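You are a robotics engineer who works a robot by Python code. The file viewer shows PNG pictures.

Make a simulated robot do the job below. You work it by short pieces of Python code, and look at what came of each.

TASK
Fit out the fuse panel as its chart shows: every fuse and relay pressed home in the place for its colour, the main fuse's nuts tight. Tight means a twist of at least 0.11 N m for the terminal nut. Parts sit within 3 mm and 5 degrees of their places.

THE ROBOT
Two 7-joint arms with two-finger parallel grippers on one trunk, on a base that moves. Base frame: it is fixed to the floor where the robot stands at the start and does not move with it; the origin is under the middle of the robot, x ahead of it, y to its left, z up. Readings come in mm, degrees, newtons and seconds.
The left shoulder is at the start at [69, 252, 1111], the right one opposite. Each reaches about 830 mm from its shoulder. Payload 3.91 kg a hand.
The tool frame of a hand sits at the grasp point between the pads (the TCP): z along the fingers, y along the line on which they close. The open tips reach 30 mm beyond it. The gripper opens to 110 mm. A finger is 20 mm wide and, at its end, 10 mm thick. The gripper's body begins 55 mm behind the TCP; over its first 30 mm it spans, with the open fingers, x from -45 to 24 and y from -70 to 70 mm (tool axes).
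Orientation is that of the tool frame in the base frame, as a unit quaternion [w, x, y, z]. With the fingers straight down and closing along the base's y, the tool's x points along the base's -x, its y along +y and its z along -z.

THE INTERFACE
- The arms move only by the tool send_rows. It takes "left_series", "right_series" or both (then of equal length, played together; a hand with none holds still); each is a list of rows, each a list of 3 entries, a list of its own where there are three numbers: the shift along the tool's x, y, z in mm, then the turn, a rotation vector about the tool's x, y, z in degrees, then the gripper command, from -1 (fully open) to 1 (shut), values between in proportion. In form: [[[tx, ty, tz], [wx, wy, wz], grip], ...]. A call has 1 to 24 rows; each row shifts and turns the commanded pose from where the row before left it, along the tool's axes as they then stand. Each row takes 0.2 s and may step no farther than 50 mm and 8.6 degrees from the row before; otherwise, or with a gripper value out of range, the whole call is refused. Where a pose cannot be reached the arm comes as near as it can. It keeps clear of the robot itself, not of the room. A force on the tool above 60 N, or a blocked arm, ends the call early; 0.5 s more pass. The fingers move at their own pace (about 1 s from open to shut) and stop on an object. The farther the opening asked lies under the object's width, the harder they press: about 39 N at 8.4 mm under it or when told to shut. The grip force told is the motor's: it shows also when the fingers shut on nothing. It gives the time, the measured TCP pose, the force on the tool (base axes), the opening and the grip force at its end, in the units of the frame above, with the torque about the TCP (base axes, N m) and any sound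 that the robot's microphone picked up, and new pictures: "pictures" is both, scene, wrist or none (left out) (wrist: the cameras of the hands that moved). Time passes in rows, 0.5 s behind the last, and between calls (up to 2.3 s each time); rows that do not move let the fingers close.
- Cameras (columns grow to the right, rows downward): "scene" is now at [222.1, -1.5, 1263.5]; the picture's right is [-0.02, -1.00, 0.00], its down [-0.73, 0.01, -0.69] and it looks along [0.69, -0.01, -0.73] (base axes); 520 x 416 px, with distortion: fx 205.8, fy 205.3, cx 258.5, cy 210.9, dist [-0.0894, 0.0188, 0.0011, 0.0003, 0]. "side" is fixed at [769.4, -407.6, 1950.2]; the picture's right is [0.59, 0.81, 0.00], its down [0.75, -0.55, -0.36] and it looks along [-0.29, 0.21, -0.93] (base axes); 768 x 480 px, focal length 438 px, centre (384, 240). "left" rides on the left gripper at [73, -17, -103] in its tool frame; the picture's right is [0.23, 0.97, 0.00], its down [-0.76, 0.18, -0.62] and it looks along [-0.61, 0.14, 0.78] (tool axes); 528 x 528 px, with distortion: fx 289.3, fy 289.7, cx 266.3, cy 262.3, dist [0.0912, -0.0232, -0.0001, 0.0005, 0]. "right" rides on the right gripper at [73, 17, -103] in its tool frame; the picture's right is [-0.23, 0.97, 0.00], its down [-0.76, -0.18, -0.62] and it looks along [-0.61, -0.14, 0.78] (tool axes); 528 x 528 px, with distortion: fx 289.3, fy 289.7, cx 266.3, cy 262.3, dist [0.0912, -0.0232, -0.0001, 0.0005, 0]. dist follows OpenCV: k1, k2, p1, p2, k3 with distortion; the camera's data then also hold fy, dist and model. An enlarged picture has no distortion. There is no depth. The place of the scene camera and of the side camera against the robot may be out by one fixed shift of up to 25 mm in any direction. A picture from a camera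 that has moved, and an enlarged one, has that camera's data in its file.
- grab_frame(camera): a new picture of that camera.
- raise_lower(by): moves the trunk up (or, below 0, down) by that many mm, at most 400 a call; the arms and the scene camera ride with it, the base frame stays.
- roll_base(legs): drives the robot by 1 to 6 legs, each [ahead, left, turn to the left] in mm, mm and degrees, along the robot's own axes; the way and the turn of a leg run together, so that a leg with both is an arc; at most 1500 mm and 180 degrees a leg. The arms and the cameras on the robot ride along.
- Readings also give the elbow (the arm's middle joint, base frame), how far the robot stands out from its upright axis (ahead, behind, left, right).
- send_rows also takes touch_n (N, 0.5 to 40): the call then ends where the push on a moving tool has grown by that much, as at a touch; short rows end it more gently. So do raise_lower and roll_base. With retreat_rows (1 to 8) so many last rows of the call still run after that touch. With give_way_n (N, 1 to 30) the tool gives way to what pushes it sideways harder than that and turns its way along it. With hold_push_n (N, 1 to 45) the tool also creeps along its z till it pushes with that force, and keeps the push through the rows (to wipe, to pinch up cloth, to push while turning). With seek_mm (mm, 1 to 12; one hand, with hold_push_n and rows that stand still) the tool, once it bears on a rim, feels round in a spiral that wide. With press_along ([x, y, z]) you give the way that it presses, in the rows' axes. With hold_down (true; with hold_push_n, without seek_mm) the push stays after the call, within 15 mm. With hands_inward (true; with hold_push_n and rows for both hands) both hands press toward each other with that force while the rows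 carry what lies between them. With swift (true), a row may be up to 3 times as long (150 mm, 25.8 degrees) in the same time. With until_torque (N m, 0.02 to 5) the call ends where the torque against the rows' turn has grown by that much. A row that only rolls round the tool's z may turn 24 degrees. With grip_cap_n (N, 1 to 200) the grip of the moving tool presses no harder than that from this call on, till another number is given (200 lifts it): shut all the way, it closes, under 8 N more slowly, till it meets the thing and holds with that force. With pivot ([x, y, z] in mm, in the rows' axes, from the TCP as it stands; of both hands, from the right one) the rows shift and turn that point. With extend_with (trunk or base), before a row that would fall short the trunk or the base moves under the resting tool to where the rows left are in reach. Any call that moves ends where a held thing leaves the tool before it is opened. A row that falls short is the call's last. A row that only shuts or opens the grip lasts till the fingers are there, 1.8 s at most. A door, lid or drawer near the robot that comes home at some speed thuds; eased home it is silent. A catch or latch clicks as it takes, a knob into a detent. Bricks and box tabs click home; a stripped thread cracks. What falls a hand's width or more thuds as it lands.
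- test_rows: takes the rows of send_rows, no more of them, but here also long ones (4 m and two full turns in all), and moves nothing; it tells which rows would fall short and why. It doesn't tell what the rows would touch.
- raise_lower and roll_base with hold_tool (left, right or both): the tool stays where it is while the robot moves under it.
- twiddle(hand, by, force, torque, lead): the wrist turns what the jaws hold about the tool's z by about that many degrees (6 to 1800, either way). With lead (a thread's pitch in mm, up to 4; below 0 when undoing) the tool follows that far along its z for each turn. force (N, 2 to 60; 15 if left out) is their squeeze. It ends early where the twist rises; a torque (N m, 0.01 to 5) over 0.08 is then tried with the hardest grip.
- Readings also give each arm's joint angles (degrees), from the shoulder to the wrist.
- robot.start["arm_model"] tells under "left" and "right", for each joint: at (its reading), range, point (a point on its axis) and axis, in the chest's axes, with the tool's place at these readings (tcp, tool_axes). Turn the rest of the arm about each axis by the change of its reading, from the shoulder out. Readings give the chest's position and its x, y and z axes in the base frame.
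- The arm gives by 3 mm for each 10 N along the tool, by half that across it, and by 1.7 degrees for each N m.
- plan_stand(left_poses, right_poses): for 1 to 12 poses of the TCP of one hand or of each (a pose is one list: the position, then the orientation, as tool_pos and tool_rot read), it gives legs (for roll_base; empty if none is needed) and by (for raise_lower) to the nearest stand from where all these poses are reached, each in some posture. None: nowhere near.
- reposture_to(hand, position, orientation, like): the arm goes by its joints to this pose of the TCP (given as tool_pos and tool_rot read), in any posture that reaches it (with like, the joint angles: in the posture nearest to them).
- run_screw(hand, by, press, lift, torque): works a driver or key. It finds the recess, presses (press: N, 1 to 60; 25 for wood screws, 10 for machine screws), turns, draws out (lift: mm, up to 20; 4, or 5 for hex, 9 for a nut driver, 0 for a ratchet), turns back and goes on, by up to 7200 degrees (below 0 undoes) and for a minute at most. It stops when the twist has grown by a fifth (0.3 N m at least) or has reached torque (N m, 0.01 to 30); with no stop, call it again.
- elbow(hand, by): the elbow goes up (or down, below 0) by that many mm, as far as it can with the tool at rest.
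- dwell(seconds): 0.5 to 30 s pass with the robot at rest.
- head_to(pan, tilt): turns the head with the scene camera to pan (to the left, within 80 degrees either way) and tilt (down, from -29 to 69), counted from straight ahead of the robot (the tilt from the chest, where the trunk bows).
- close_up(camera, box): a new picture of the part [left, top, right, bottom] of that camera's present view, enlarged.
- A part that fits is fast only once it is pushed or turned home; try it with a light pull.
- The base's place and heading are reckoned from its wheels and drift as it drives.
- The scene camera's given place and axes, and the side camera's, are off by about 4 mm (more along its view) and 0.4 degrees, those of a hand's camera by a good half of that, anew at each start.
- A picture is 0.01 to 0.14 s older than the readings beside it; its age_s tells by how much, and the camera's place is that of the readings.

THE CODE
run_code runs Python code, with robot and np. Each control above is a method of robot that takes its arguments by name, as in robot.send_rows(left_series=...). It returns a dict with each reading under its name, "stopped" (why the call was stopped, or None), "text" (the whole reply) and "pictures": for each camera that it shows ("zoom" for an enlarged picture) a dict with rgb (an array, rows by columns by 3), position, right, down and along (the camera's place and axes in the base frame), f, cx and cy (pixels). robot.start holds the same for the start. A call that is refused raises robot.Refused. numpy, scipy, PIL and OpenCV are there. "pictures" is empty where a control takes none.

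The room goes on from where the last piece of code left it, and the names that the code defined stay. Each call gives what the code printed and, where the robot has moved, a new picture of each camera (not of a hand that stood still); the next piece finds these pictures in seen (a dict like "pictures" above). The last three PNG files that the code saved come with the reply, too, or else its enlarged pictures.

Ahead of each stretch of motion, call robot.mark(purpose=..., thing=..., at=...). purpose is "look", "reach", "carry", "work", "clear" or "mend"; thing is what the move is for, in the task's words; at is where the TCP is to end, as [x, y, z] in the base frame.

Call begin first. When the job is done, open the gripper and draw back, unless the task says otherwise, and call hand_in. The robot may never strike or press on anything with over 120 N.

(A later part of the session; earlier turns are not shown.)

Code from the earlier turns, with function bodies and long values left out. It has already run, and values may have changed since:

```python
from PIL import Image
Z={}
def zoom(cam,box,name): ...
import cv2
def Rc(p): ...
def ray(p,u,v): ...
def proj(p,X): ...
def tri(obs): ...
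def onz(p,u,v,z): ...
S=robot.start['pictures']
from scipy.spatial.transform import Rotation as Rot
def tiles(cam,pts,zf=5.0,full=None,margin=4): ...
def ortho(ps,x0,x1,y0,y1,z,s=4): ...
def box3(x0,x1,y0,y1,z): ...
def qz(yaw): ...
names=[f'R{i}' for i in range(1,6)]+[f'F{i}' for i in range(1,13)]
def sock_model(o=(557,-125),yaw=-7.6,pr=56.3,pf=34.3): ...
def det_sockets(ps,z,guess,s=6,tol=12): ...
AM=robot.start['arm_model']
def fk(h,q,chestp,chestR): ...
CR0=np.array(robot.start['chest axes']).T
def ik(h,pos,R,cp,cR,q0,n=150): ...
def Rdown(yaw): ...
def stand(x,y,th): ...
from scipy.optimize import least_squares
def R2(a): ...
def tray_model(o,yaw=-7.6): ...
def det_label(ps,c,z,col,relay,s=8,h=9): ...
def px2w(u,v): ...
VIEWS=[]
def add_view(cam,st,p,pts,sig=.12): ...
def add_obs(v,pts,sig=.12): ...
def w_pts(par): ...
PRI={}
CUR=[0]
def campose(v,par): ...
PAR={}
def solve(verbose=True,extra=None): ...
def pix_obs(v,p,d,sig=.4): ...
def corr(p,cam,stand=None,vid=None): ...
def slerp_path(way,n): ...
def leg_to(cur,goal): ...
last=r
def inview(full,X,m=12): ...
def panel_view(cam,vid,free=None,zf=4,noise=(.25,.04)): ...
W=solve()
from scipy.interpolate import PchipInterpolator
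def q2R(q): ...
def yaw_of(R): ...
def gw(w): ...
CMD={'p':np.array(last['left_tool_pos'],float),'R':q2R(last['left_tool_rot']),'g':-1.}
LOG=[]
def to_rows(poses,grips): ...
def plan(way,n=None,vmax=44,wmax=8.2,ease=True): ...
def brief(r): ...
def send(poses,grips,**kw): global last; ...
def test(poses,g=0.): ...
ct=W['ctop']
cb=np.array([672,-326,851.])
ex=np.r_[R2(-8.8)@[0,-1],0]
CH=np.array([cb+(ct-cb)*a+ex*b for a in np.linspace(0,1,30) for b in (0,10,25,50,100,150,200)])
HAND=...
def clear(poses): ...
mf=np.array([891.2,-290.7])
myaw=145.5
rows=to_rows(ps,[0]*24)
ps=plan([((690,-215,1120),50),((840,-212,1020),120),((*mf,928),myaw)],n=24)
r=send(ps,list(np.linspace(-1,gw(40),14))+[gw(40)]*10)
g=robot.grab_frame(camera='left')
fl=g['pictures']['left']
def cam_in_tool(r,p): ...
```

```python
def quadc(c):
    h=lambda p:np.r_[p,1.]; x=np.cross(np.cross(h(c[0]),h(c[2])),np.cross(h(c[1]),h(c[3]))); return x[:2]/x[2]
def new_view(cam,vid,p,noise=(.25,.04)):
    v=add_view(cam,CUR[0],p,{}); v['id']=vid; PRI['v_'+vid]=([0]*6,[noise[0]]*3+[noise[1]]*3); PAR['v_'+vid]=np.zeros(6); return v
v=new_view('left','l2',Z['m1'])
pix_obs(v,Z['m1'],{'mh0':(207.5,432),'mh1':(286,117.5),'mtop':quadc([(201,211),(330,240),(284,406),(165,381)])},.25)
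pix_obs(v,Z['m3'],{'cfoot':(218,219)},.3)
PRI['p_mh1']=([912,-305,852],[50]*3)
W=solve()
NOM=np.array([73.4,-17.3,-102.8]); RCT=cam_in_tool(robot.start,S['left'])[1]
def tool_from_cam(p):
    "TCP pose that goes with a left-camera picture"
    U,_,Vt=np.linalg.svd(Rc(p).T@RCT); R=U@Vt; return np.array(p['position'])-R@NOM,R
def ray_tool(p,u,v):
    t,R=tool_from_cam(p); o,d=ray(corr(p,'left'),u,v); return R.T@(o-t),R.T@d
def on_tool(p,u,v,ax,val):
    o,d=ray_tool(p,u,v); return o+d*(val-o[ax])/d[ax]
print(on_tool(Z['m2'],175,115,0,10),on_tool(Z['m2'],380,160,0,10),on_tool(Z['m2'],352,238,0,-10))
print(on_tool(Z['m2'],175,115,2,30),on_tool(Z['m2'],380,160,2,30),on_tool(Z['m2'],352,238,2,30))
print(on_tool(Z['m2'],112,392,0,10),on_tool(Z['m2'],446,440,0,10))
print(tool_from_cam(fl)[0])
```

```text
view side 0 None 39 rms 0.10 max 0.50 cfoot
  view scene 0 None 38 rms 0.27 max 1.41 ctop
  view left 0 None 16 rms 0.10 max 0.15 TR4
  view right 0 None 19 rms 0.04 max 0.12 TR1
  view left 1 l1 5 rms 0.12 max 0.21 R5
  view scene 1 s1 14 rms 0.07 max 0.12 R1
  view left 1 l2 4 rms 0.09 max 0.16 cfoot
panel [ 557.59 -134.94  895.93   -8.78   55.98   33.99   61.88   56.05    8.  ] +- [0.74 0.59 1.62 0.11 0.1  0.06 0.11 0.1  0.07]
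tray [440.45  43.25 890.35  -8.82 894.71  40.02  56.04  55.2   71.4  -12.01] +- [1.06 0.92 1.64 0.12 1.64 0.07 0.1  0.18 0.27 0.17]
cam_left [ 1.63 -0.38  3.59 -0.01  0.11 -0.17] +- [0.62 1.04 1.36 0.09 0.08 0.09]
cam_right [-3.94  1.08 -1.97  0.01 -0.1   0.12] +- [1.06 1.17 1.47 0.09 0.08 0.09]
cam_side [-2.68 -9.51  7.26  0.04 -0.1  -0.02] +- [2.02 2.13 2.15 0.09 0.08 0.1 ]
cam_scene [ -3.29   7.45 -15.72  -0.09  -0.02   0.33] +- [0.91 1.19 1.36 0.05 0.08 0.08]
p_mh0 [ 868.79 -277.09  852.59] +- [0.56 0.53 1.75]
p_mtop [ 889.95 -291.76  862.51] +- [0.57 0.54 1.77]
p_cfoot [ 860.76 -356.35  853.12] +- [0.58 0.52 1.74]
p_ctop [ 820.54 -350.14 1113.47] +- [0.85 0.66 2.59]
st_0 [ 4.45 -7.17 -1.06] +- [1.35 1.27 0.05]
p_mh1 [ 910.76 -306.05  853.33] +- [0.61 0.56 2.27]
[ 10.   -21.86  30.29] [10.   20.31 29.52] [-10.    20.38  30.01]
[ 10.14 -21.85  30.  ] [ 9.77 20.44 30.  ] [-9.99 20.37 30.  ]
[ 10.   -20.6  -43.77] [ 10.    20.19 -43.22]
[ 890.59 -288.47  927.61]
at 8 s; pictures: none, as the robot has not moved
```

```python
def rebase(p=None):
    p=p or robot.grab_frame(camera='left')['pictures']['left']
    t,R=tool_from_cam(p); CMD.update(p=t,R=R); return t,R
rebase(fl)
mf=np.array([889.8,-291.6]); myaw=145.4
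ps=plan([((*mf,905),myaw),((*mf,884),myaw)],n=6)
r=send(ps+[ps[-1]],list(np.linspace(gw(38),gw(30),6))+[1.],touch_n=8)
fl=robot.grab_frame(camera='left')['pictures']['left']; print(tool_from_cam(fl)[0])
zoom('left',[190,130,340,280],'m1')
```

```text
t 10.9 stopped None | pos [ 889.9 -293.1  883.5] cmd [ 889.8 -291.6  884. ] yaw 145.6 z [0.007, 0.002] F [0.8, -0.1, 0.9] M [-0.03, -0.03, -0.01] w 17.8 gf 39.0
   >> left joints allow a turn about the tool's z of: [170.0, -160.0]
[ 889.8  -292.11  883.11]
at 11 s; pictures: scene, left, side, m1.png
```

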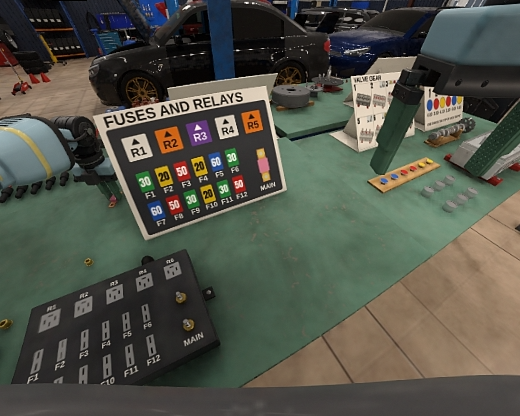

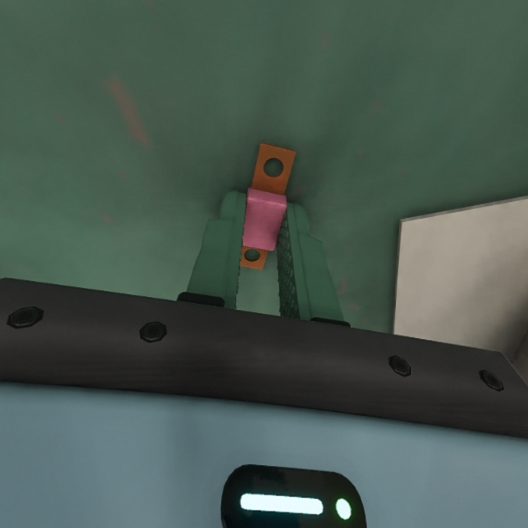

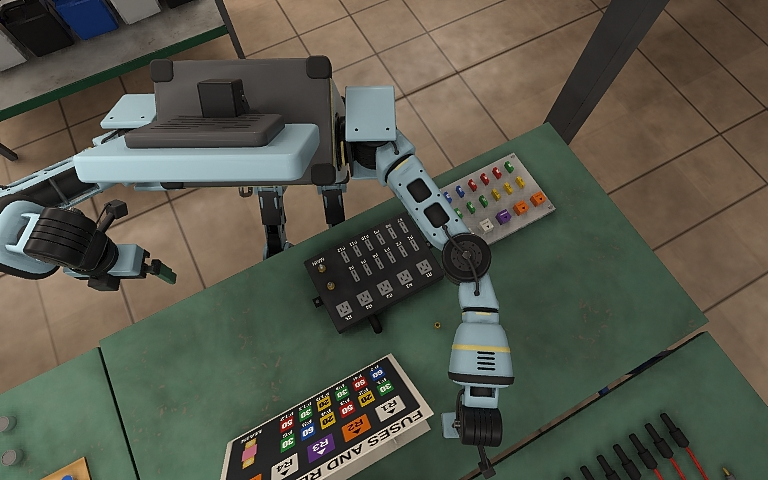

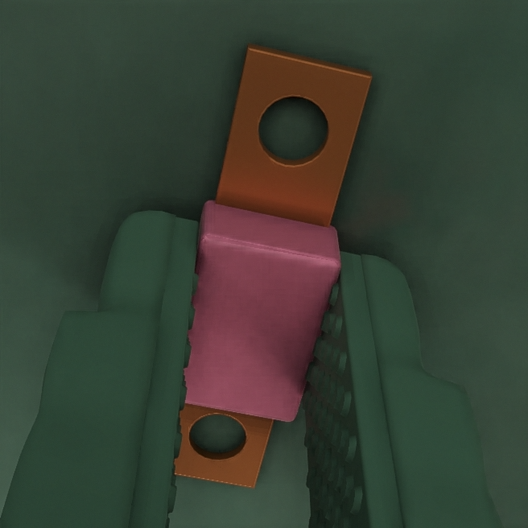

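```python
v=new_view('left','l3',Z['m1'])
z=zoom('left',[380,190,440,250],'m3')
zoom('side',[305,258,353,298],'ss'); zoom('scene',[150,280,220,340],'cs')
```

```text
at 11 s; pictures: m3.png, ss.png, cs.png
```

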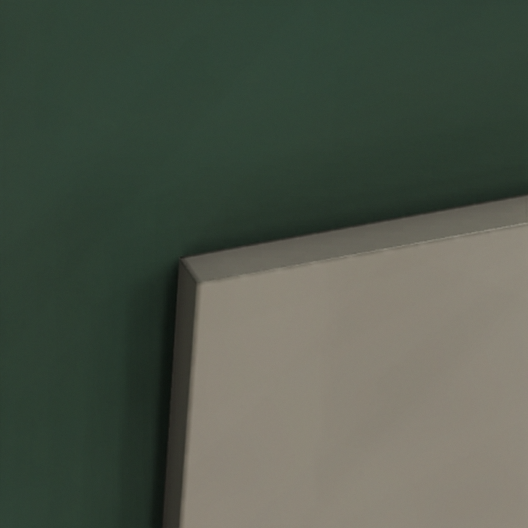

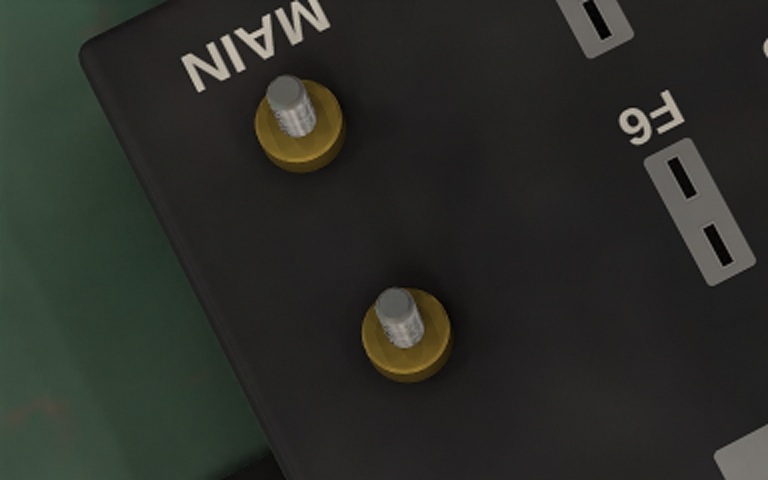

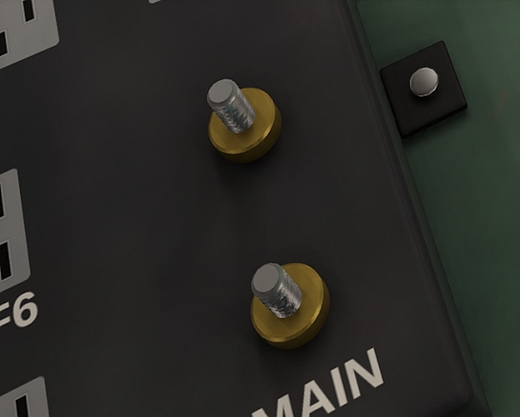

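```python
pix_obs(v,Z['m3'],{'cfoot':(199,283)},.25)
pix_obs(VIEWS[0],Z['ss'],{'sNt':(286,92.5),'sNc':(299,121),'sFt':(394,304),'sFc':(406,331)},.2)
vs1=[x for x in VIEWS if x.get('id')=='s1'][0]
# the chest has moved a little since view s1: a new scene view with its sockets
vs2,_=panel_view('scene','s2')
pix_obs(vs2,Z['cs'],{'sNt':(266,277),'sNc':(287,302),'sFt':(221.5,92),'sFc':(242,121)},.2)
po=lambda u,v:np.array([610-v/3,-60-u/3,892])
add_obs(VIEWS[3],{'sFt':po(877,420),'sFc':po(848,449),'sNt':po(854,585),'sNc':po(827,602)},.3)
add_obs(VIEWS[1],{'sFt':po(926,365),'sFc':po(864,410),'sNt':po(904,527),'sNc':po(844,563)},.3)
for k in ['sNt','sNc','sFt','sFc']: PRI['p_'+k]=([440,-350,910],[60]*3)
W=solve()
sm=(W['sNt']+W['sFt'])/2; print(sm,np.linalg.norm(W['sNt']-W['sFt']))
PY=180+PAR['panel'][3]
ps=plan([((888,-288,925),myaw),((800,-225,985),150),((620,-270,1000),162),((sm[0],sm[1],975),PY)]); print(len(ps),clear(ps)); test(ps)
cp,cR=np.array(last['chest position']),np.array(last['chest axes']).T; q=last['left_joint angles']
for p,R in ps+[(W['sNt']+[0,0,15],Rdown(PY))]:
    q,e,pts=ik('left',p,R,cp,cR,q)
print(q,e,pts[3])
```

```text
scene {'R1': 904, 'R2': 897, 'R3': 893, 'R4': 889, 'R5': 887, 'F1': 346, 'F2': 344, 'F3': 343, 'F4': 342, 'F5': 341, 'F6': 341, 'F10': 341, 'F11': 342, 'F12': 340}
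  view side 0 None 43 rms 0.13 max 0.60 cfoot
  view scene 0 None 42 rms 0.27 max 1.39 ctop
  view left 0 None 16 rms 0.10 max 0.15 TR4
  view right 0 None 23 rms 0.19 max 0.54 sFt
  view left 1 l1 5 rms 0.14 max 0.24 R5
  view scene 1 s1 14 rms 0.04 max 0.06 F12
  view left 1 l2 4 rms 0.09 max 0.12 cfoot
  view left 1 l3 1 rms 0.14 max 0.14 cfoot
  view scene 1 s2 18 rms 0.08 max 0.22 sNt
panel [ 558.61 -134.24  895.95   -8.78   55.99   33.99   61.9    56.05    8.02] +- [0.66 0.51 1.62 0.11 0.09 0.06 0.11 0.1  0.06]
tray [441.43  43.96 890.39  -8.81 894.69  40.01  56.03  55.19  71.42 -12.04] +- [1.   0.85 1.64 0.12 1.64 0.07 0.1  0.17 0.26 0.17]
cam_left [ 1.07 -0.81  3.45  0.01  0.14 -0.17] +- [0.6  1.04 1.34 0.09 0.08 0.09]
cam_right [-4.56  1.46 -2.15 -0.04 -0.06  0.13] +- [1.04 1.18 1.46 0.09 0.08 0.09]
cam_side [-3.33 -7.66  7.43 -0.04 -0.09 -0.05] +- [1.94 2.05 2.12 0.09 0.08 0.1 ]
cam_scene [ -2.77   7.57 -15.86  -0.09  -0.06   0.32] +- [0.88 1.18 1.34 0.04 0.08 0.08]
p_mh0 [ 869.58 -276.46  852.73] +- [0.47 0.48 1.74]
p_mtop [ 890.71 -291.13  862.68] +- [0.48 0.49 1.76]
p_cfoot [ 861.55 -355.51  853.19] +- [0.46 0.45 1.7 ]
p_ctop [ 821.7  -349.57 1113.52] +- [0.77 0.61 2.59]
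st_0 [ 5.75 -5.61 -1.04] +- [1.24 1.17 0.04]
p_mh1 [ 911.48 -305.41  853.55] +- [0.53 0.53 2.26]
p_sNt [ 408.74 -340.71  923.43] +- [0.73 0.64 1.62]
p_sNc [ 408.42 -340.58  903.06] +- [0.73 0.64 1.64]
p_sFt [ 458.79 -348.44  923.55] +- [0.67 0.55 1.62]
p_sFc [ 458.68 -348.37  902.81] +- [0.67 0.55 1.64]
[ 433.77 -344.57  923.49] 50.63959129738118
15 [36, 34, 38, 39, 45, 48, 55, 58, 78, 105, 134, 162, 188, 208, 219]
every row is in reach
[ 133.87   33.73 -100.41  142.    -83.71   79.02  133.43] 0.018522142649117775 [ 629.37 -131.99 1183.71]
at 11 s; pictures: scene, side, 097_zoom.png, 098_zoom.png, 099_zoom.png
```

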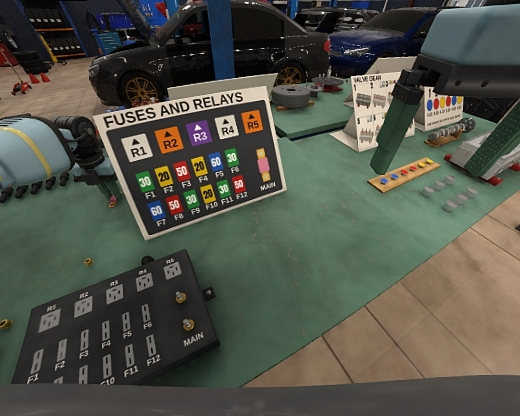

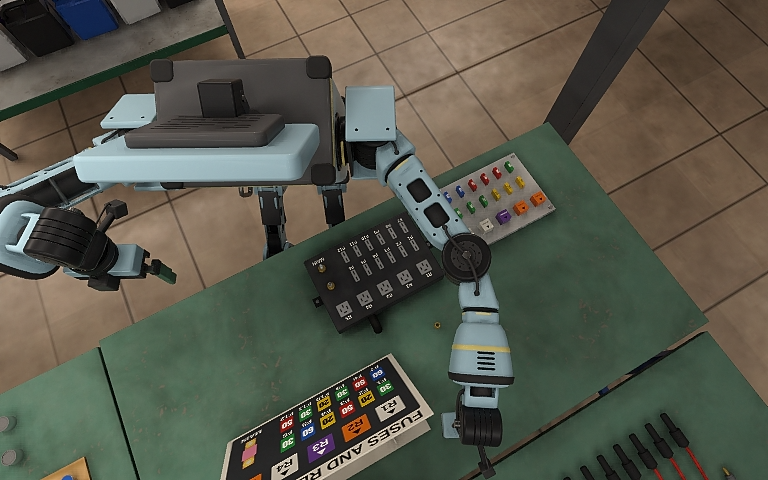

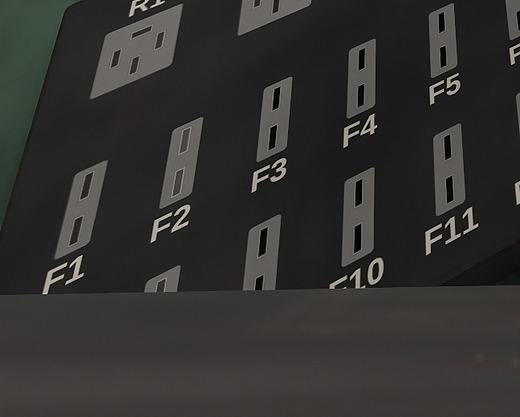

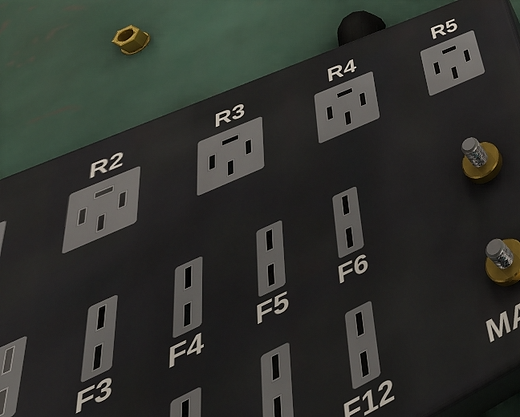

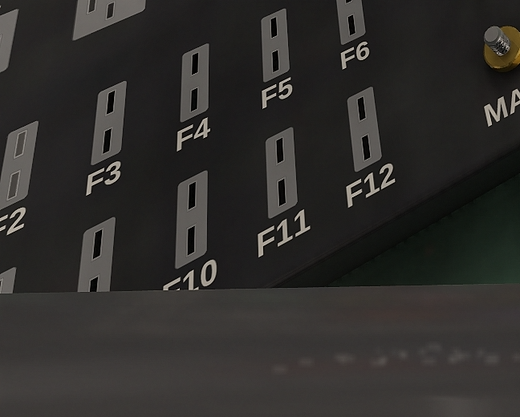

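```python
def stand(x,y,th):
    Rz=Rot.from_euler('z',th,degrees=True).as_matrix(); return np.array([x,y,0])+Rz@np.array([52.5,0,1120.4]),Rz@CR0
TG={k:W[k]+[0,0,15] for k in ['TR0','TR4','TN0','TN5','R1','R5','F7','F12','sNt']}; TG['nutA']=np.array([689,-191,885]); TG['nutB']=np.array([634,-33,885])
rg=np.array(AM['left']['range'])
for st in [(30,-270,-10),(10,-260,-12),(0,-245,-18),(-10,-235,-22)]:
    cp,cR=stand(*st); print(st,'right hand',np.array(st[:2])+R2(st[2])@[386,-195])
    for k,p in TG.items():
        q,e,pts=ik('left',p,Rdown(PY),cp,cR,[115,50,-90,100,-90,88,50]); print('  ',k,q.round(),round(e,1),'margin',np.minimum(q-rg[:,0],rg[:,1]-q).min().round())
```

```text
(30, -270, -10) right hand [ 376.27 -529.07]
   TR0 [117.  68. -89. 108. -91.  89.  42.] 0.0 margin 26.0
   TR4 [117.  79. -89.  80. -90.  89.   3.] 0.0 margin 26.0
   TN0 [116.  87. -90. 133. -92.  88.  48.] 0.0 margin 11.0
   TN5 [116. 101. -90. 107. -90.  87.   8.] 0.0 margin 28.0
   R1 [117.  47. -90. 107. -91.  90.  61.] 0.0 margin 25.0
   R5 [118.  12. -90.  89. -91.  90.  78.] 0.0 margin 25.0
   F7 [117.  58. -90. 133. -92.  90.  76.] 0.0 margin 11.0
   F12 [117.  26. -90. 121. -92.  90.  97.] 0.0 margin 23.0
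   sNt [120.  14. -88. 112. -88.  92. 100.] 0.0 margin 23.0
   nutA [115.  26. -90.  66. -92.  87.  42.] 0.0 margin 28.0
   nutB [115.  53. -90.  91. -92.  87.  39.] 0.0 margin 28.0
(10, -260, -12) right hand [ 347.02 -530.99]
   TR0 [117.  67. -89. 105. -91.  89.  41.] 0.0 margin 26.0
   TR4 [117.  78. -89.  78. -90.  89.   2.] 0.0 margin 26.0
   TN0 [116.  87. -90. 131. -92.  88.  48.] 0.0 margin 13.0
   TN5 [116. 100. -90. 106. -90.  87.   8.] 0.0 margin 28.0
   R1 [117.  48. -90. 104. -91.  90.  60.] 0.0 margin 25.0
   R5 [118.  13. -90.  85. -91.  90.  75.] 0.0 margin 25.0
   F7 [117.  59. -90. 131. -92.  90.  75.] 0.0 margin 13.0
   F12 [117.  27. -90. 119. -92.  90.  95.] 0.0 margin 25.0
   sNt [120.  16. -88. 110. -88.  92.  97.] 0.0 margin 23.0
   nutA [116.  25. -90.  61. -92.  87.  39.] 0.0 margin 28.0
   nutB [115.  53. -90.  87. -92.  86.  38.] 0.0 margin 29.0
(0, -245, -18) right hand [ 306.85 -549.74]
   TR0 [117.  75. -89. 109. -91.  89.  43.] 0.0 margin 26.0
   TR4 [116.  87. -89.  81. -90.  88.   4.] 0.0 margin 27.0
   TN0 [116.  94. -90. 134. -92.  87.  49.] 0.0 margin 10.0
   TN5 [115. 109. -90. 108. -90.  86.   9.] 0.0 margin 29.0
   R1 [117.  54. -90. 107. -91.  89.  62.] 0.0 margin 26.0
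   R5 [118.  19. -90.  88. -91.  90.  78.] 0.0 margin 25.0
   F7 [117.  65. -90. 133. -92.  89.  77.] 0.0 margin 11.0
   F12 [117.  32. -90. 121. -92.  90.  97.] 0.0 margin 23.0
   sNt [120.  21. -88. 111. -88.  92. 100.] 0.0 margin 23.0
   nutA [115.  33. -90.  66. -92.  87.  42.] 0.0 margin 28.0
   nutB [115.  61. -90.  91. -92.  86.  40.] 0.0 margin 29.0
(-10, -235, -22) right hand [ 274.84 -560.4 ]
   TR0 [117.  80. -89. 110. -91.  89.  43.] 0.0 margin 26.0
   TR4 [116.  92. -89.  83. -90.  88.   4.] 0.0 margin 27.0
   TN0 [115.  99. -90. 135. -92.  87.  50.] 0.0 margin 9.0
   TN5 [115. 113. -90. 109. -90.  86.   9.] 0.0 margin 29.0
   R1 [117.  59. -89. 108. -91.  89.  63.] 0.0 margin 26.0
   R5 [118.  23. -90.  89. -91.  90.  79.] 0.0 margin 25.0
   F7 [117.  69. -90. 134. -92.  89.  78.] 0.0 margin 10.0
   F12 [117.  36. -90. 121. -92.  90.  98.] 0.0 margin 23.0
   sNt [120.  25. -88. 112. -88.  92. 101.] 0.0 margin 23.0
   nutA [115.  38. -90.  68. -92.  87.  43.] 0.0 margin 28.0
   nutB [115.  65. -90.  93. -92.  86.  40.] 0.0 margin 29.0
at 11 s; pictures: none, as the robot has not moved
```

```python
rebase()
robot.mark(purpose='carry',thing='main fuse',at=[433.8,-344.6,934])
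ps=plan([((888,-289,920),myaw),((800,-228,975),150),((660,-250,985),160),((525,-310,985),PY)]); print(len(ps),clear(ps))
r=send(ps,1.)
if r['stopped'] is None and r['left_grip_width']>15:
    leg=leg_to(r['robot x, y, heading'],(5,-255,-15)); print(leg)
    r=robot.roll_base(legs=[leg],hold_tool='left'); last=r; print(r['text'])
```

```text
12 [36, 34, 39, 40, 40, 45, 56, 67, 89, 116, 139, 151]
t 13.8 stopped None | pos [ 525.2 -308.3  985.7] cmd [ 525. -310.  985.] yaw 171.1 z [-0.0, -0.002] F [0.3, -0.3, -0.2] M [-0.02, -0.03, 0.02] w 17.6 gf 39.2
   >> left joints allow a turn about the tool's z of: [280.0, -70.0]
[-92.34728997952574, -36.63041355552101, 20.700000000000003]
t: 17.4
left_tool_pos: [525.0, -303.0, 986.1]
left_tool_rot: [-0.001, 0.998, -0.07, -0.001]
left_contact_force: [-0.6, 0.1, 0.1]
left_moment: [-0.04, -0.01, -0.03]
left_grip_width: 17.6
left_grasp_force: 39.1
left_joint angles: [132.6, 23.2, -97.3, 92.6, -77.3, 87.7, 74.6]
left_elbow: [461.5, 0.1, 1182.7]
right_tool_pos: [328.0, -537.8, 1173.7]
right_tool_rot: [0.0, 0.124, 0.992, -0.001]
right_contact_force: [0.1, 0.1, 0.2]
right_moment: [0.0, 0.0, 0.0]
right_grip_width: 110.0
right_grasp_force: 0.1
right_joint angles: [143.0, 43.2, -71.8, 111.7, -58.4, 113.6, -101.8]
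right_elbow: [184.7, -775.0, 1225.0]
trunk travel left (down, up): [-375.0, 139.0]
robot x, y, heading: [7.0, -253.3, -14.6]
stands out: [617.0, 299.0, 423.0, 531.0]
chest position: [52.4, -265.9, 1121.3]
chest axes: [[0.8477, -0.2169, -0.484], [0.2478, 0.9688, -0.0001], [0.469, -0.1198, 0.875]]
head pan, tilt: [-0.9, 46.5]
at 17 s; pictures: scene, right, left, side
```

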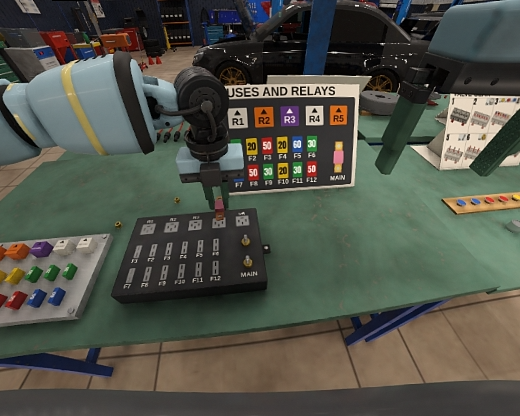

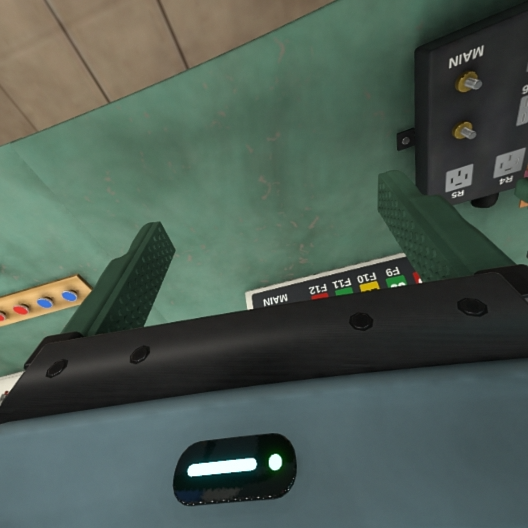

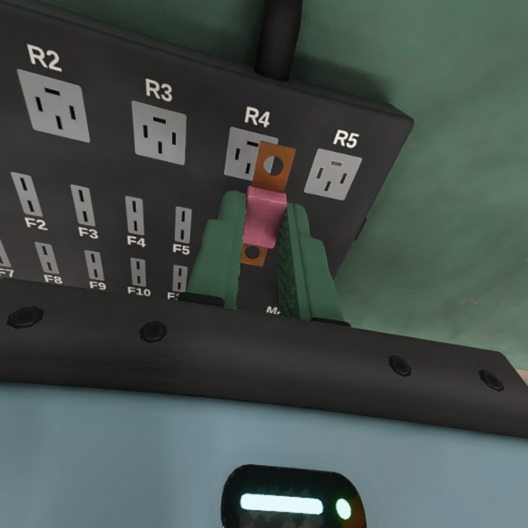

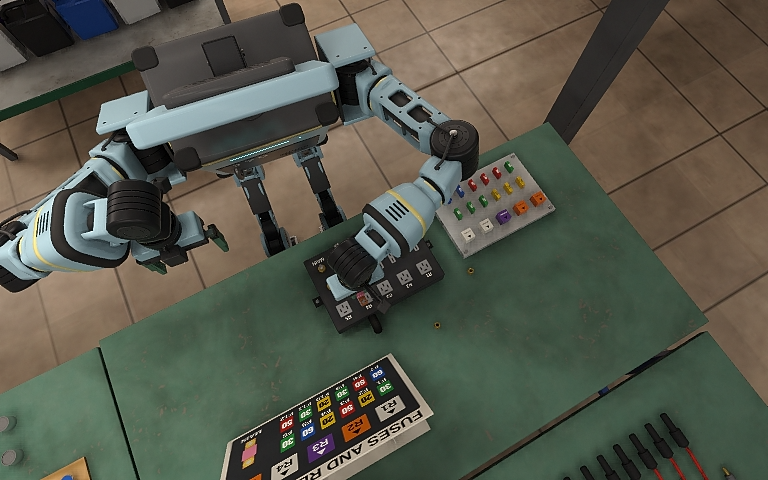

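```python
CUR[0]=2; PRI['st_1']=([0,0,0],[10,10,1]); PAR['st_1']=np.zeros(3); PRI['st_0']=([0,0,0],[14,14,1.5])
vl,tl=panel_view('left','l4',['R2','R3','R5','F2','F3','F4','F5','F8','F9','F10'],zf=3)
vs,ts=panel_view('scene','s3',[k for k in names if k not in('R4',)])
vr,tr=panel_view('right','r1',['R5','R4'])
W=solve()
zoom('left',[200,135,340,275],'m1'); zoom('scene',[195,180,281,280],'cs'); zoom('right',[430,60,518,148],'rs')
```

```text
left {'R2': 964, 'R3': 956, 'R5': 950, 'F2': 371, 'F3': 371, 'F4': 369, 'F5': 368, 'F8': 371, 'F9': 372, 'F10': 368}
scene {'R1': 893, 'R2': 889, 'R3': 885, 'R5': 881, 'F1': 342, 'F2': 341, 'F3': 340, 'F4': 339, 'F5': 340, 'F6': 337, 'F7': 341, 'F8': 341, 'F9': 341, 'F10': 339, 'F11': 340, 'F12': 338}
right {'R5': 900, 'R4': 899}
  view side 0 None 43 rms 0.15 max 0.68 cfoot
  view scene 0 None 42 rms 0.27 max 1.37 ctop
  view left 0 None 16 rms 0.09 max 0.15 TN5
  view right 0 None 23 rms 0.18 max 0.52 sFt
  view left 1 l1 5 rms 0.15 max 0.24 R5
  view scene 1 s1 14 rms 0.05 max 0.07 R5
  view left 1 l2 4 rms 0.16 max 0.21 cfoot
  view left 1 l3 1 rms 0.15 max 0.15 cfoot
  view scene 1 s2 18 rms 0.08 max 0.23 sNt
  view left 2 l4 10 rms 0.06 max 0.10 F8
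  view scene 2 s3 16 rms 0.05 max 0.11 R3
  view right 2 r1 2 rms 0.08 max 0.08 R5
panel [ 555.25 -128.52  897.43   -8.16   55.74   33.84   61.61   55.77    7.98] +- [0.36 0.32 1.55 0.09 0.06 0.04 0.07 0.07 0.05]
tray [436.71  47.56 892.    -8.21 896.28  39.83  55.78  54.95  71.07 -11.96] +- [0.58 0.42 1.56 0.09 1.57 0.05 0.07 0.16 0.25 0.17]
cam_left [ 2.21 -0.01  4.34 -0.    0.17 -0.3 ] +- [0.39 0.99 1.24 0.07 0.06 0.07]
cam_right [-1.57  0.99 -2.37 -0.08 -0.02  0.01] +- [0.58 1.08 1.29 0.09 0.07 0.07]
cam_side [ -2.42 -10.13  12.04  -0.04  -0.15  -0.16] +- [1.51 1.82 1.72 0.09 0.07 0.08]
cam_scene [ -5.48   7.1  -15.08  -0.1   -0.14   0.22] +- [0.51 1.1  1.16 0.04 0.06 0.06]
p_mh0 [ 866.24 -266.99  854.45] +- [0.52 0.69 1.66]
p_mtop [ 887.38 -281.31  864.46] +- [0.54 0.71 1.67]
p_cfoot [ 859.13 -345.46  854.8 ] +- [0.56 0.65 1.64]
p_ctop [ 819.37 -340.15 1114.02] +- [0.76 0.78 2.58]
st_0 [ 3.61 -3.17 -0.3 ] +- [0.66 0.54 0.04]
p_mh1 [ 908.19 -295.29  856.06] +- [0.59 0.75 2.12]
p_sNt [ 408.3  -335.66  924.77] +- [0.32 0.32 1.56]
p_sNc [ 407.98 -335.53  904.5 ] +- [0.32 0.32 1.57]
p_sFt [ 458.19 -342.82  924.9 ] +- [0.33 0.31 1.56]
p_sFc [ 458.08 -342.74  904.25] +- [0.33 0.31 1.57]
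st_1 [-4.71  5.23  0.77] +- [0.43 0.44 0.05]
at 17 s; pictures: m1.png, cs.png, rs.png
```

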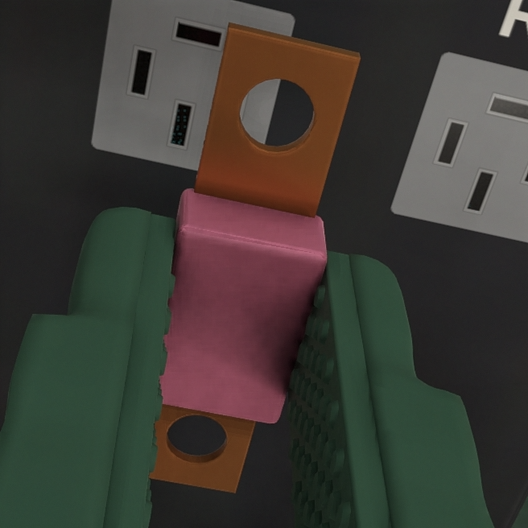

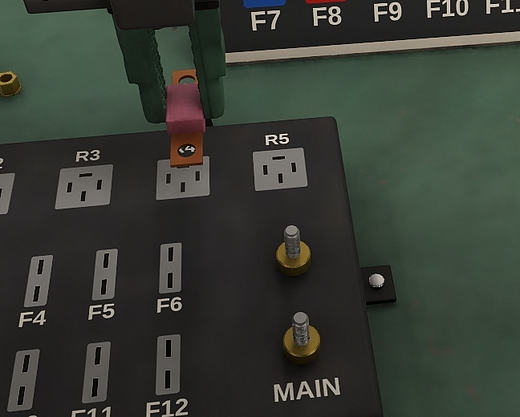

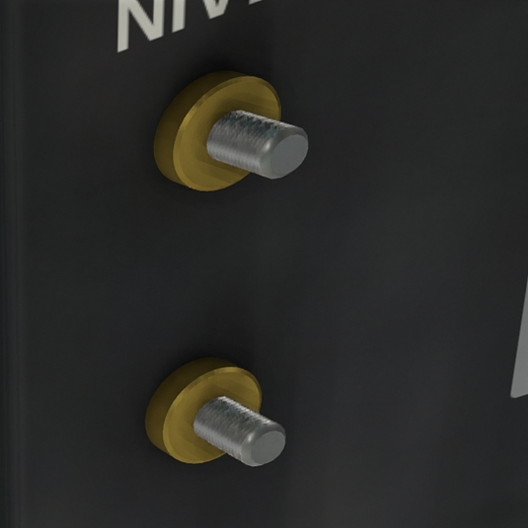

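```python
for k in PAR:
    if k.startswith('v_'): print(k,PAR[k])
PRI['panel']=([557,-125,895,-7.6,56,34,62,56,8],[30,30,30,3,.02,.02,.05,.05,.05])
PRI['tray']=([435,48,888,-7.6,892,40,56,56,70,-12],[30,30,30,3,30,.03,.03,1,3,.1])
pix_obs(vr,Z['rs'],{'sNt':(289,155),'sNc':(227,134),'sFt':(267,447),'sFc':(212,415)},.25)
for i,c in enumerate(['side','scene','left','right']):
    VIEWS[i]['id']=c+'0'; PRI['v_'+c+'0']=([0]*6,[.25]*3+[.04]*3); PAR['v_'+c+'0']=np.zeros(6)
for k in PRI:
    if k.startswith('v_'): PRI[k]=([0]*6,[.5]*3+[.08]*3)
W=solve()
for k in PAR:
    if k.startswith('v_'): print(k,PAR[k])
print(cam_in_tool(last,Z['m1'])[0], np.linalg.norm(W['sNt']-W['sFt']))
```

```text
v_l1 [ 1.95  2.15 -0.21  0.17 -0.39  0.02]
v_s1 [-0.43 -0.53 -0.07 -0.04  0.07 -0.06]
v_l2 [ 0.13  0.31  0.    0.02 -0.01 -0.01]
v_l3 [-0.05 -0.12  0.07 -0.01  0.01  0.  ]
v_s2 [-0.49 -0.54 -0.07 -0.05  0.07 -0.06]
v_l4 [-0.01 -0.2  -0.16 -0.05 -0.02  0.02]
v_s3 [-0.19 -0.14 -0.08 -0.03  0.02 -0.03]
v_r1 [ 0.21  0.36  0.29  0.1  -0.08  0.02]
  view side 0 side0 43 rms 0.12 max 0.52 cfoot
  view scene 0 scene0 42 rms 0.30 max 1.67 ctop
  view left 0 left0 16 rms 0.05 max 0.09 TR4
  view right 0 right0 23 rms 0.18 max 0.52 sFt
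  view left 1 l1 5 rms 0.04 max 0.07 R1
  view scene 1 s1 14 rms 0.03 max 0.06 R1
  view left 1 l2 4 rms 0.12 max 0.17 cfoot
  view left 1 l3 1 rms 0.02 max 0.02 cfoot
  view scene 1 s2 18 rms 0.07 max 0.22 sNt
  view left 2 l4 10 rms 0.03 max 0.07 R3
  view scene 2 s3 16 rms 0.05 max 0.10 R3
  view right 2 r1 6 rms 0.08 max 0.13 sNt
panel [ 554.93 -128.9   896.09   -8.07   56.     34.     61.94   56.03    8.01] +- [0.59 0.55 1.55 0.11 0.02 0.01 0.04 0.03 0.04]
tray [435.58  47.69 890.72  -8.09 894.97  39.99  56.    55.02  71.5  -12.  ] +- [0.84 0.54 1.56 0.12 1.56 0.02 0.03 0.16 0.24 0.08]
cam_left [ 2.29 -0.45  4.    0.08 -0.04 -0.3 ] +- [0.53 1.01 1.27 0.09 0.08 0.09]
cam_right [-3.06  0.93 -2.65 -0.01 -0.08  0.05] +- [0.71 1.13 1.38 0.1  0.09 0.1 ]
cam_side [-2.04 -8.02  7.69 -0.07 -0.06 -0.08] +- [1.81 1.91 1.6  0.11 0.11 0.12]
cam_scene [ -2.77   8.12 -16.43  -0.11  -0.18   0.26] +- [0.74 1.16 1.23 0.06 0.08 0.08]
p_mh0 [ 867.39 -267.39  853.32] +- [0.62 0.99 1.68]
p_mtop [ 888.69 -281.71  863.29] +- [0.63 1.02 1.69]
p_cfoot [ 860.38 -346.45  853.84] +- [0.65 0.96 1.66]
p_ctop [ 820.79 -340.89 1113.84] +- [0.78 1.02 2.6 ]
st_0 [ 2.64 -2.16 -0.29] +- [0.96 0.72 0.07]
p_mh1 [ 909.65 -295.7   854.58] +- [0.64 1.07 2.17]
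p_sNt [ 407.56 -337.17  923.55] +- [0.53 0.55 1.56]
p_sNc [ 407.26 -337.09  903.13] +- [0.53 0.55 1.56]
p_sFt [ 457.75 -344.34  923.64] +- [0.54 0.54 1.56]
p_sFc [ 457.64 -344.25  902.97] +- [0.53 0.54 1.56]
st_1 [-3.26  4.84  0.83] +- [0.6  0.65 0.07]
v_l1 [ 1.04  0.71 -0.25  0.09 -0.17 -0.04]
v_s1 [-0.62 -0.57  0.15 -0.01  0.04 -0.05]
v_l2 [ 0.33  0.52  0.05  0.04 -0.02 -0.01]
v_l3 [ 0.03 -0.09  0.   -0.01 -0.    0.  ]
v_s2 [-0.71 -0.53  0.14 -0.02  0.03 -0.05]
v_l4 [-0.11 -0.54 -0.42 -0.05 -0.01  0.03]
v_s3 [ 0.04  0.48 -0.16  0.   -0.04  0.04]
v_r1 [ 0.08  0.04  0.1   0.04 -0.04  0.  ]
v_side0 [-0.02  0.01 -0.01  0.    0.   -0.01]
v_scene0 [ 0.45  1.61 -0.12  0.03 -0.02  0.06]
v_left0 [-0.3  -0.95  0.48 -0.14  0.04 -0.02]
v_right0 [-0.12 -0.31  0.03 -0.04  0.03  0.01]
[  73.29  -17.42 -104.22] 50.692256059135204
at 17 s; pictures: none, as the robot has not moved
```

```python
def in_tool(p):
    "picture with the (corrected) camera pose in a tool-tied frame whose axes are: X=tool x, Y=-tool y, Z=-tool z (up)"
    t,R=tool_from_cam(p); R=R@np.diag([1,-1,-1.]); c=corr(p,'left'); q=dict(c)
    q.update(position=R.T@(c['position']-t),right=R.T@c['right'],down=R.T@c['down'],along=R.T@c['along']); return q
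def fit_circle(ps,c,z,rad,sector=None,s=12,pol=None,band=1.0):
    "edge fit of a circle that lies on the level z"
    c=np.array(c[:2],float)
    for it in range(3):
        h=rad+3; im=ortho(ps,c[0]-h,c[0]+h,c[1]-h,c[1]+h,z,s).astype(np.float32); im=cv2.GaussianBlur(im,(0,0),1.2)
        A=np.radians(np.arange(0,360,4) if sector is None else np.arange(sector[0],sector[1],3)); rr=np.arange(rad-band,rad+band,.04); pts=[]
        for a in A:
            dx,dy=rr*np.cos(a),rr*np.sin(a); u=((h-dy)*s-.5).astype(np.float32); v=((h-dx)*s-.5).astype(np.float32)
            pr=cv2.remap(im,u[None],v[None],cv2.INTER_LINEAR)[0]
            gr=np.gradient(pr@pol) if pol is not None else np.linalg.norm(np.gradient(pr,axis=0),axis=1)
            j=gr.argmax(); pts.append(c+[dx[j],dy[j]])
        pts=np.array(pts); f=least_squares(lambda x:np.r_[np.linalg.norm(pts-x[:2],axis=1)-x[2],(x[2]-rad)*.3],np.r_[c,rad],loss='cauchy',f_scale=.06)
        c=f.x[:2]; band=.6
    return np.r_[c,z],f.x[2],np.median(np.abs(f.fun))
pt=in_tool(Z['m1']); zt=-29.5
Image.fromarray(ortho([pt],-40,40,-20,20,zt,10)).save('a.png')
for zt in (-29,-30):
    a=onz(pt,277,114,zt); b=onz(pt,197,434,zt)
    A=fit_circle([pt],a,zt,4.4); B=fit_circle([pt],b,zt,4.4); print(A,B,np.linalg.norm(A[0]-B[0]))
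print([onz(pt,*u,-29.5) for u in [(229,26),(360,56),(236,492)]])
zoom('scene',[205,190,235,226],'b')
```

```text
(array([ 26.39,   0.4 , -29.  ]), np.float64(4.0993727854986055), np.float64(0.08256896063915597)) (array([-21.83,   0.32, -29.  ]), np.float64(4.054978553819708), np.float64(0.16144270124967885)) 48.21235225462951
(array([ 26.03,   0.28, -30.  ]), np.float64(4.144766213265578), np.float64(0.09498769305697508)) (array([-22.57,   0.31, -30.  ]), np.float64(4.077255333127525), np.float64(0.1429096532046752)) 48.59272334380275
[array([ 34.71,   7.93, -29.5 ]), array([ 34.82,  -7.48, -29.5 ]), array([-31.77,  -7.6 , -29.5 ])]
at 17 s; pictures: a.png, b.png
```

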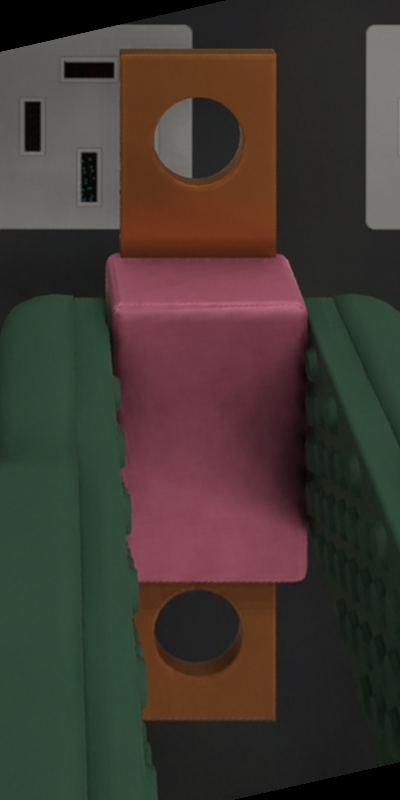

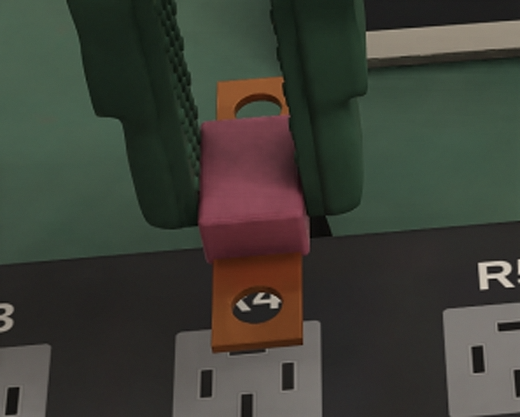

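```python
pl=corr(Z['m1'],'left',vid='l4'); psn=corr(Z['b'],'scene',vid='s3')
t,R=tool_from_cam(Z['m1']); t=t+PAR['v_l4'][:3]
def otool(u,v): return proj(pt,[[40-v/10,20-u/10,-29.5]])[0]
for nm,a,b in [('near hole',otool(198,632),(258,304.5)),('far hole',otool(198.5,140.5),(258,107)),('near corner R',otool(275.5,720),(302.5,343)),('far corner L',otool(120,53),(217,80))]:
    X,e=tri([(pl,*a),(psn,*b)]); print(nm,X,e,R.T@(X-t))
v2=[x for x in VIEWS if x.get('id')=='l2'][0]; pos,Rr=campose(v2,PAR); print(pos)
for z in (850,853):
    Q=[pos+(Rr.T@v2['obs'][k][0])*(z-pos[2])/(Rr.T@v2['obs'][k][0])[2] for k in('mh0','mh1')]; print(z,np.linalg.norm(Q[0]-Q[1]))
print(pt['position'])
```

```text
near hole [ 498.2  -300.32  953.55] [0.08 0.08] [-26.35   0.54  33.9 ]
far hole [ 548.97 -307.35  954.56] [0.05 0.05] [24.9   0.39 32.65]
near corner R [ 487.53 -306.86  952.94] [0.07 0.07] [-35.99   8.52  34.55]
far corner L [ 558.94 -300.62  954.43] [0.03 0.03] [33.83 -7.67 32.74]
[ 957.98 -304.96 1026.76]
850 51.46931312676523
853 50.595790027774456
[71.83 14.58 99.4 ]
at 17 s; pictures: none, as the robot has not moved
```

```python
rebase(Z['m1'])
PY=180+PAR['panel'][3]; sm=(W['sNt']+W['sFt'])/2; off=np.array([-.9,.3,0])
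tg=sm-Rdown(PY)@off; print(tg,PY)
robot.mark(purpose='carry',thing='main fuse',at=[tg[0],tg[1],937.5])
ps=plan([((465,-330,978),PY),((tg[0],tg[1],963),PY)],n=6)
r=send(ps,1.)
zoom('left',[200,135,340,275],'m1'); zoom('scene',[225,215,277,280],'cs'); zoom('right',[430,60,518,148],'rs')
print(tool_from_cam(Z['m1'])[0])
```

```text
[ 433.59 -340.58  923.59] 171.92799520833623
t 18.9 stopped None | pos [ 434.  -341.1  961.9] cmd [ 433.59 -340.58  963.  ] yaw 172.0 z [-0.002, 0.002] F [-0.6, -0.1, -0.3] M [-0.02, -0.01, 0.0] w 17.6 gf 39.1
   >> left joints allow a turn about the tool's z of: [260.0, -80.0]
[ 431.78 -342.94  961.67]
at 19 s; pictures: scene, left, side, m1.png, cs.png, rs.png
```

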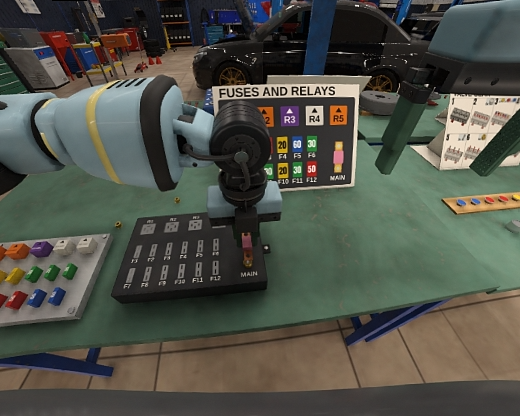

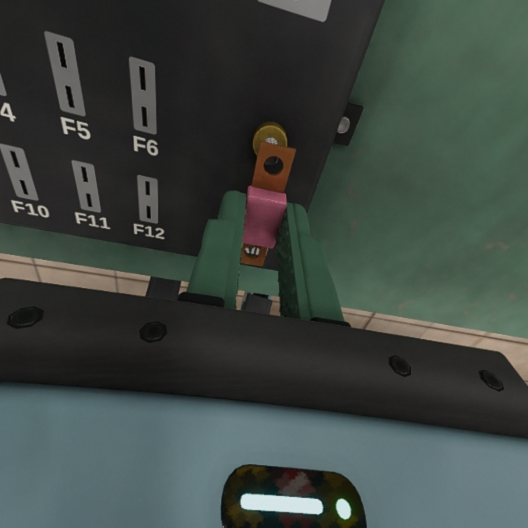

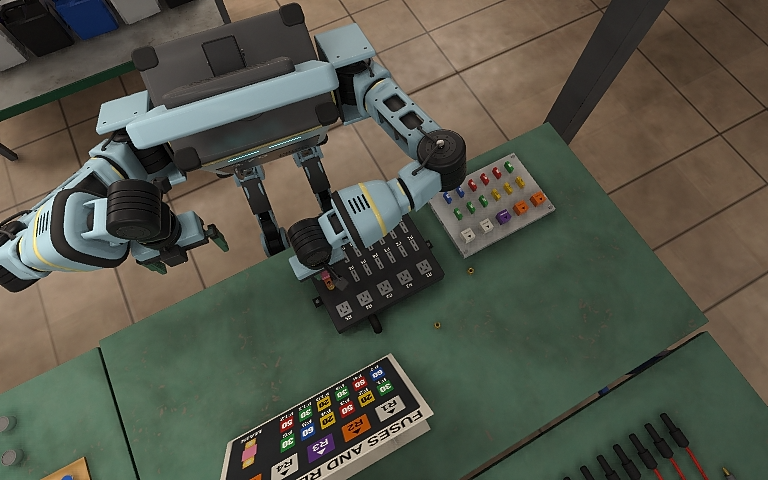

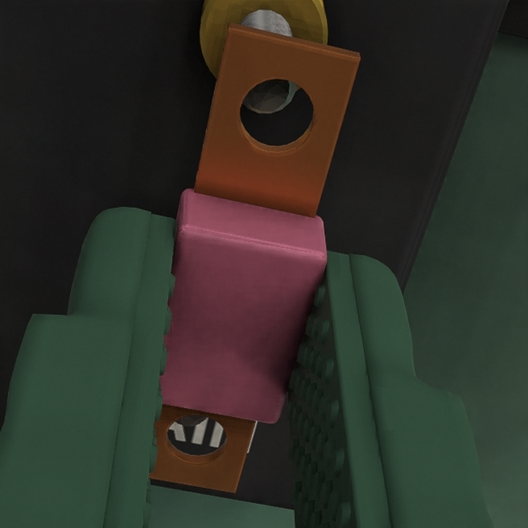

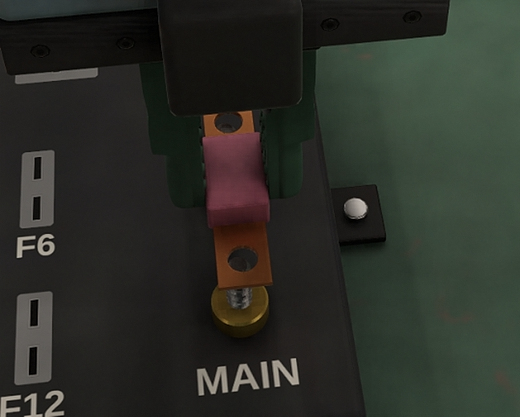

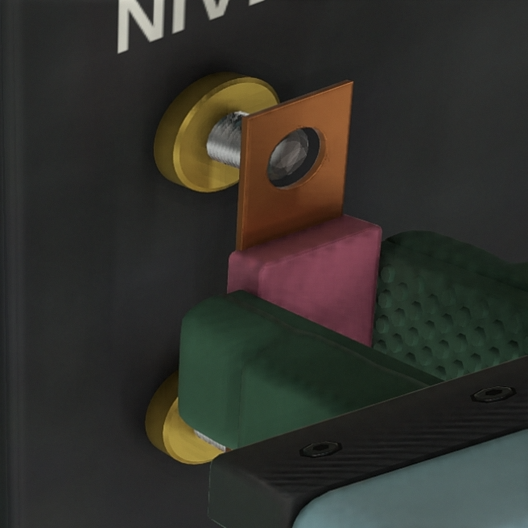

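```python
for k in PRI:
    if k.startswith('v_'): PRI[k]=([0]*6,[.8]*3+[.1]*3)
vl,tl=panel_view('left','l5',['F5','F6','F10','F11','F12'],zf=2.5,noise=(.8,.1))
vs,ts=panel_view('scene','s4',[k for k in names if k not in('R4','R5')],noise=(.8,.1))
vr,tr=panel_view('right','r2',['R5','R4'],noise=(.8,.1))
pix_obs(vr,Z['rs'],{'sNt':(289,155),'sNc':(227,134)},.25)
W=solve(False)
for k in ['cam_left','panel','p_sNt','p_sFt','v_l4','v_l5','v_s3','v_s4','v_r1','v_r2']: print(k,PAR[k])
pl=corr(Z['m1'],'left',vid='l5'); psn=corr(Z['cs'],'scene',vid='s4'); pr=corr(Z['rs'],'right',vid='r2')
nh=tri([(pl,*otool(198,632)),(psn,243.5,259.5),(pr,297,158)]); fh=tri([(pl,*otool(198.5,140.5)),(psn,229,121.5)])
print('near',nh,nh[0]-W['sNt']); print('far',fh,fh[0]-W['sFt'])
print(tri([(psn,243.5,259.5),(pr,297,158)]))
print(Z['cs']['position'],ts[0]['position'],Z['rs']['position'],tr[0]['position'],Z['m1']['position'],tl[0]['position'])
print('fk',fk('left',last['left_joint angles'],np.array(last['chest position']),np.array(last['chest axes']).T)[0],last['chest position'],last['robot x, y, heading'])
```

```text
left {'F5': 361, 'F6': 360, 'F10': 362, 'F11': 361, 'F12': 359}
scene {'R1': 892, 'R2': 887, 'R3': 885, 'F1': 341, 'F2': 341, 'F3': 340, 'F4': 340, 'F5': 339, 'F6': 338, 'F7': 341, 'F8': 341, 'F9': 340, 'F10': 339, 'F11': 340, 'F12': 338}
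right {}
cam_left [ 2.07 -0.31  3.72  0.06 -0.04 -0.25]
panel [ 554.7  -129.13  895.85   -8.05   56.     34.     61.96   56.02    8.01]
p_sNt [ 407.38 -337.46  923.33]
p_sFt [ 457.58 -344.62  923.4 ]
v_l4 [-0.36 -1.03 -0.94 -0.07 -0.01  0.02]
v_l5 [0.38 0.32 0.91 0.05 0.01 0.01]
v_s3 [-0.08  0.38 -0.16 -0.01 -0.04  0.02]
v_s4 [ 0.05  0.41 -0.12 -0.   -0.02  0.02]
v_r1 [-0.13 -0.19  0.12  0.02 -0.03  0.01]
v_r2 [ 0.17  0.01  0.07  0.01 -0.02 -0.01]
near (array([ 405.87, -338.99,  928.94]), array([0.05, 0.29, 0.29])) [-1.51 -1.53  5.61]
far (array([ 456.45, -346.05,  929.49]), array([0.05, 0.05])) [-1.13 -1.43  6.08]
(array([ 405.91, -339.  ,  928.88]), array([0.29, 0.29]))
[ 217.3 -309.7 1263.9] [ 217.3 -309.7 1263.9] [ 262.  -502.2 1277. ] [ 262.  -502.2 1277. ] [ 507.1 -335.9 1064.3] [ 507.1 -335.9 1064.3]
fk [ 432.86 -341.81  963.05] [52.2, -265.9, 1121.3] [6.9, -253.3, -14.6]
at 19 s; pictures: 129_zoom.png, 131_zoom.png, 133_zoom.png
```

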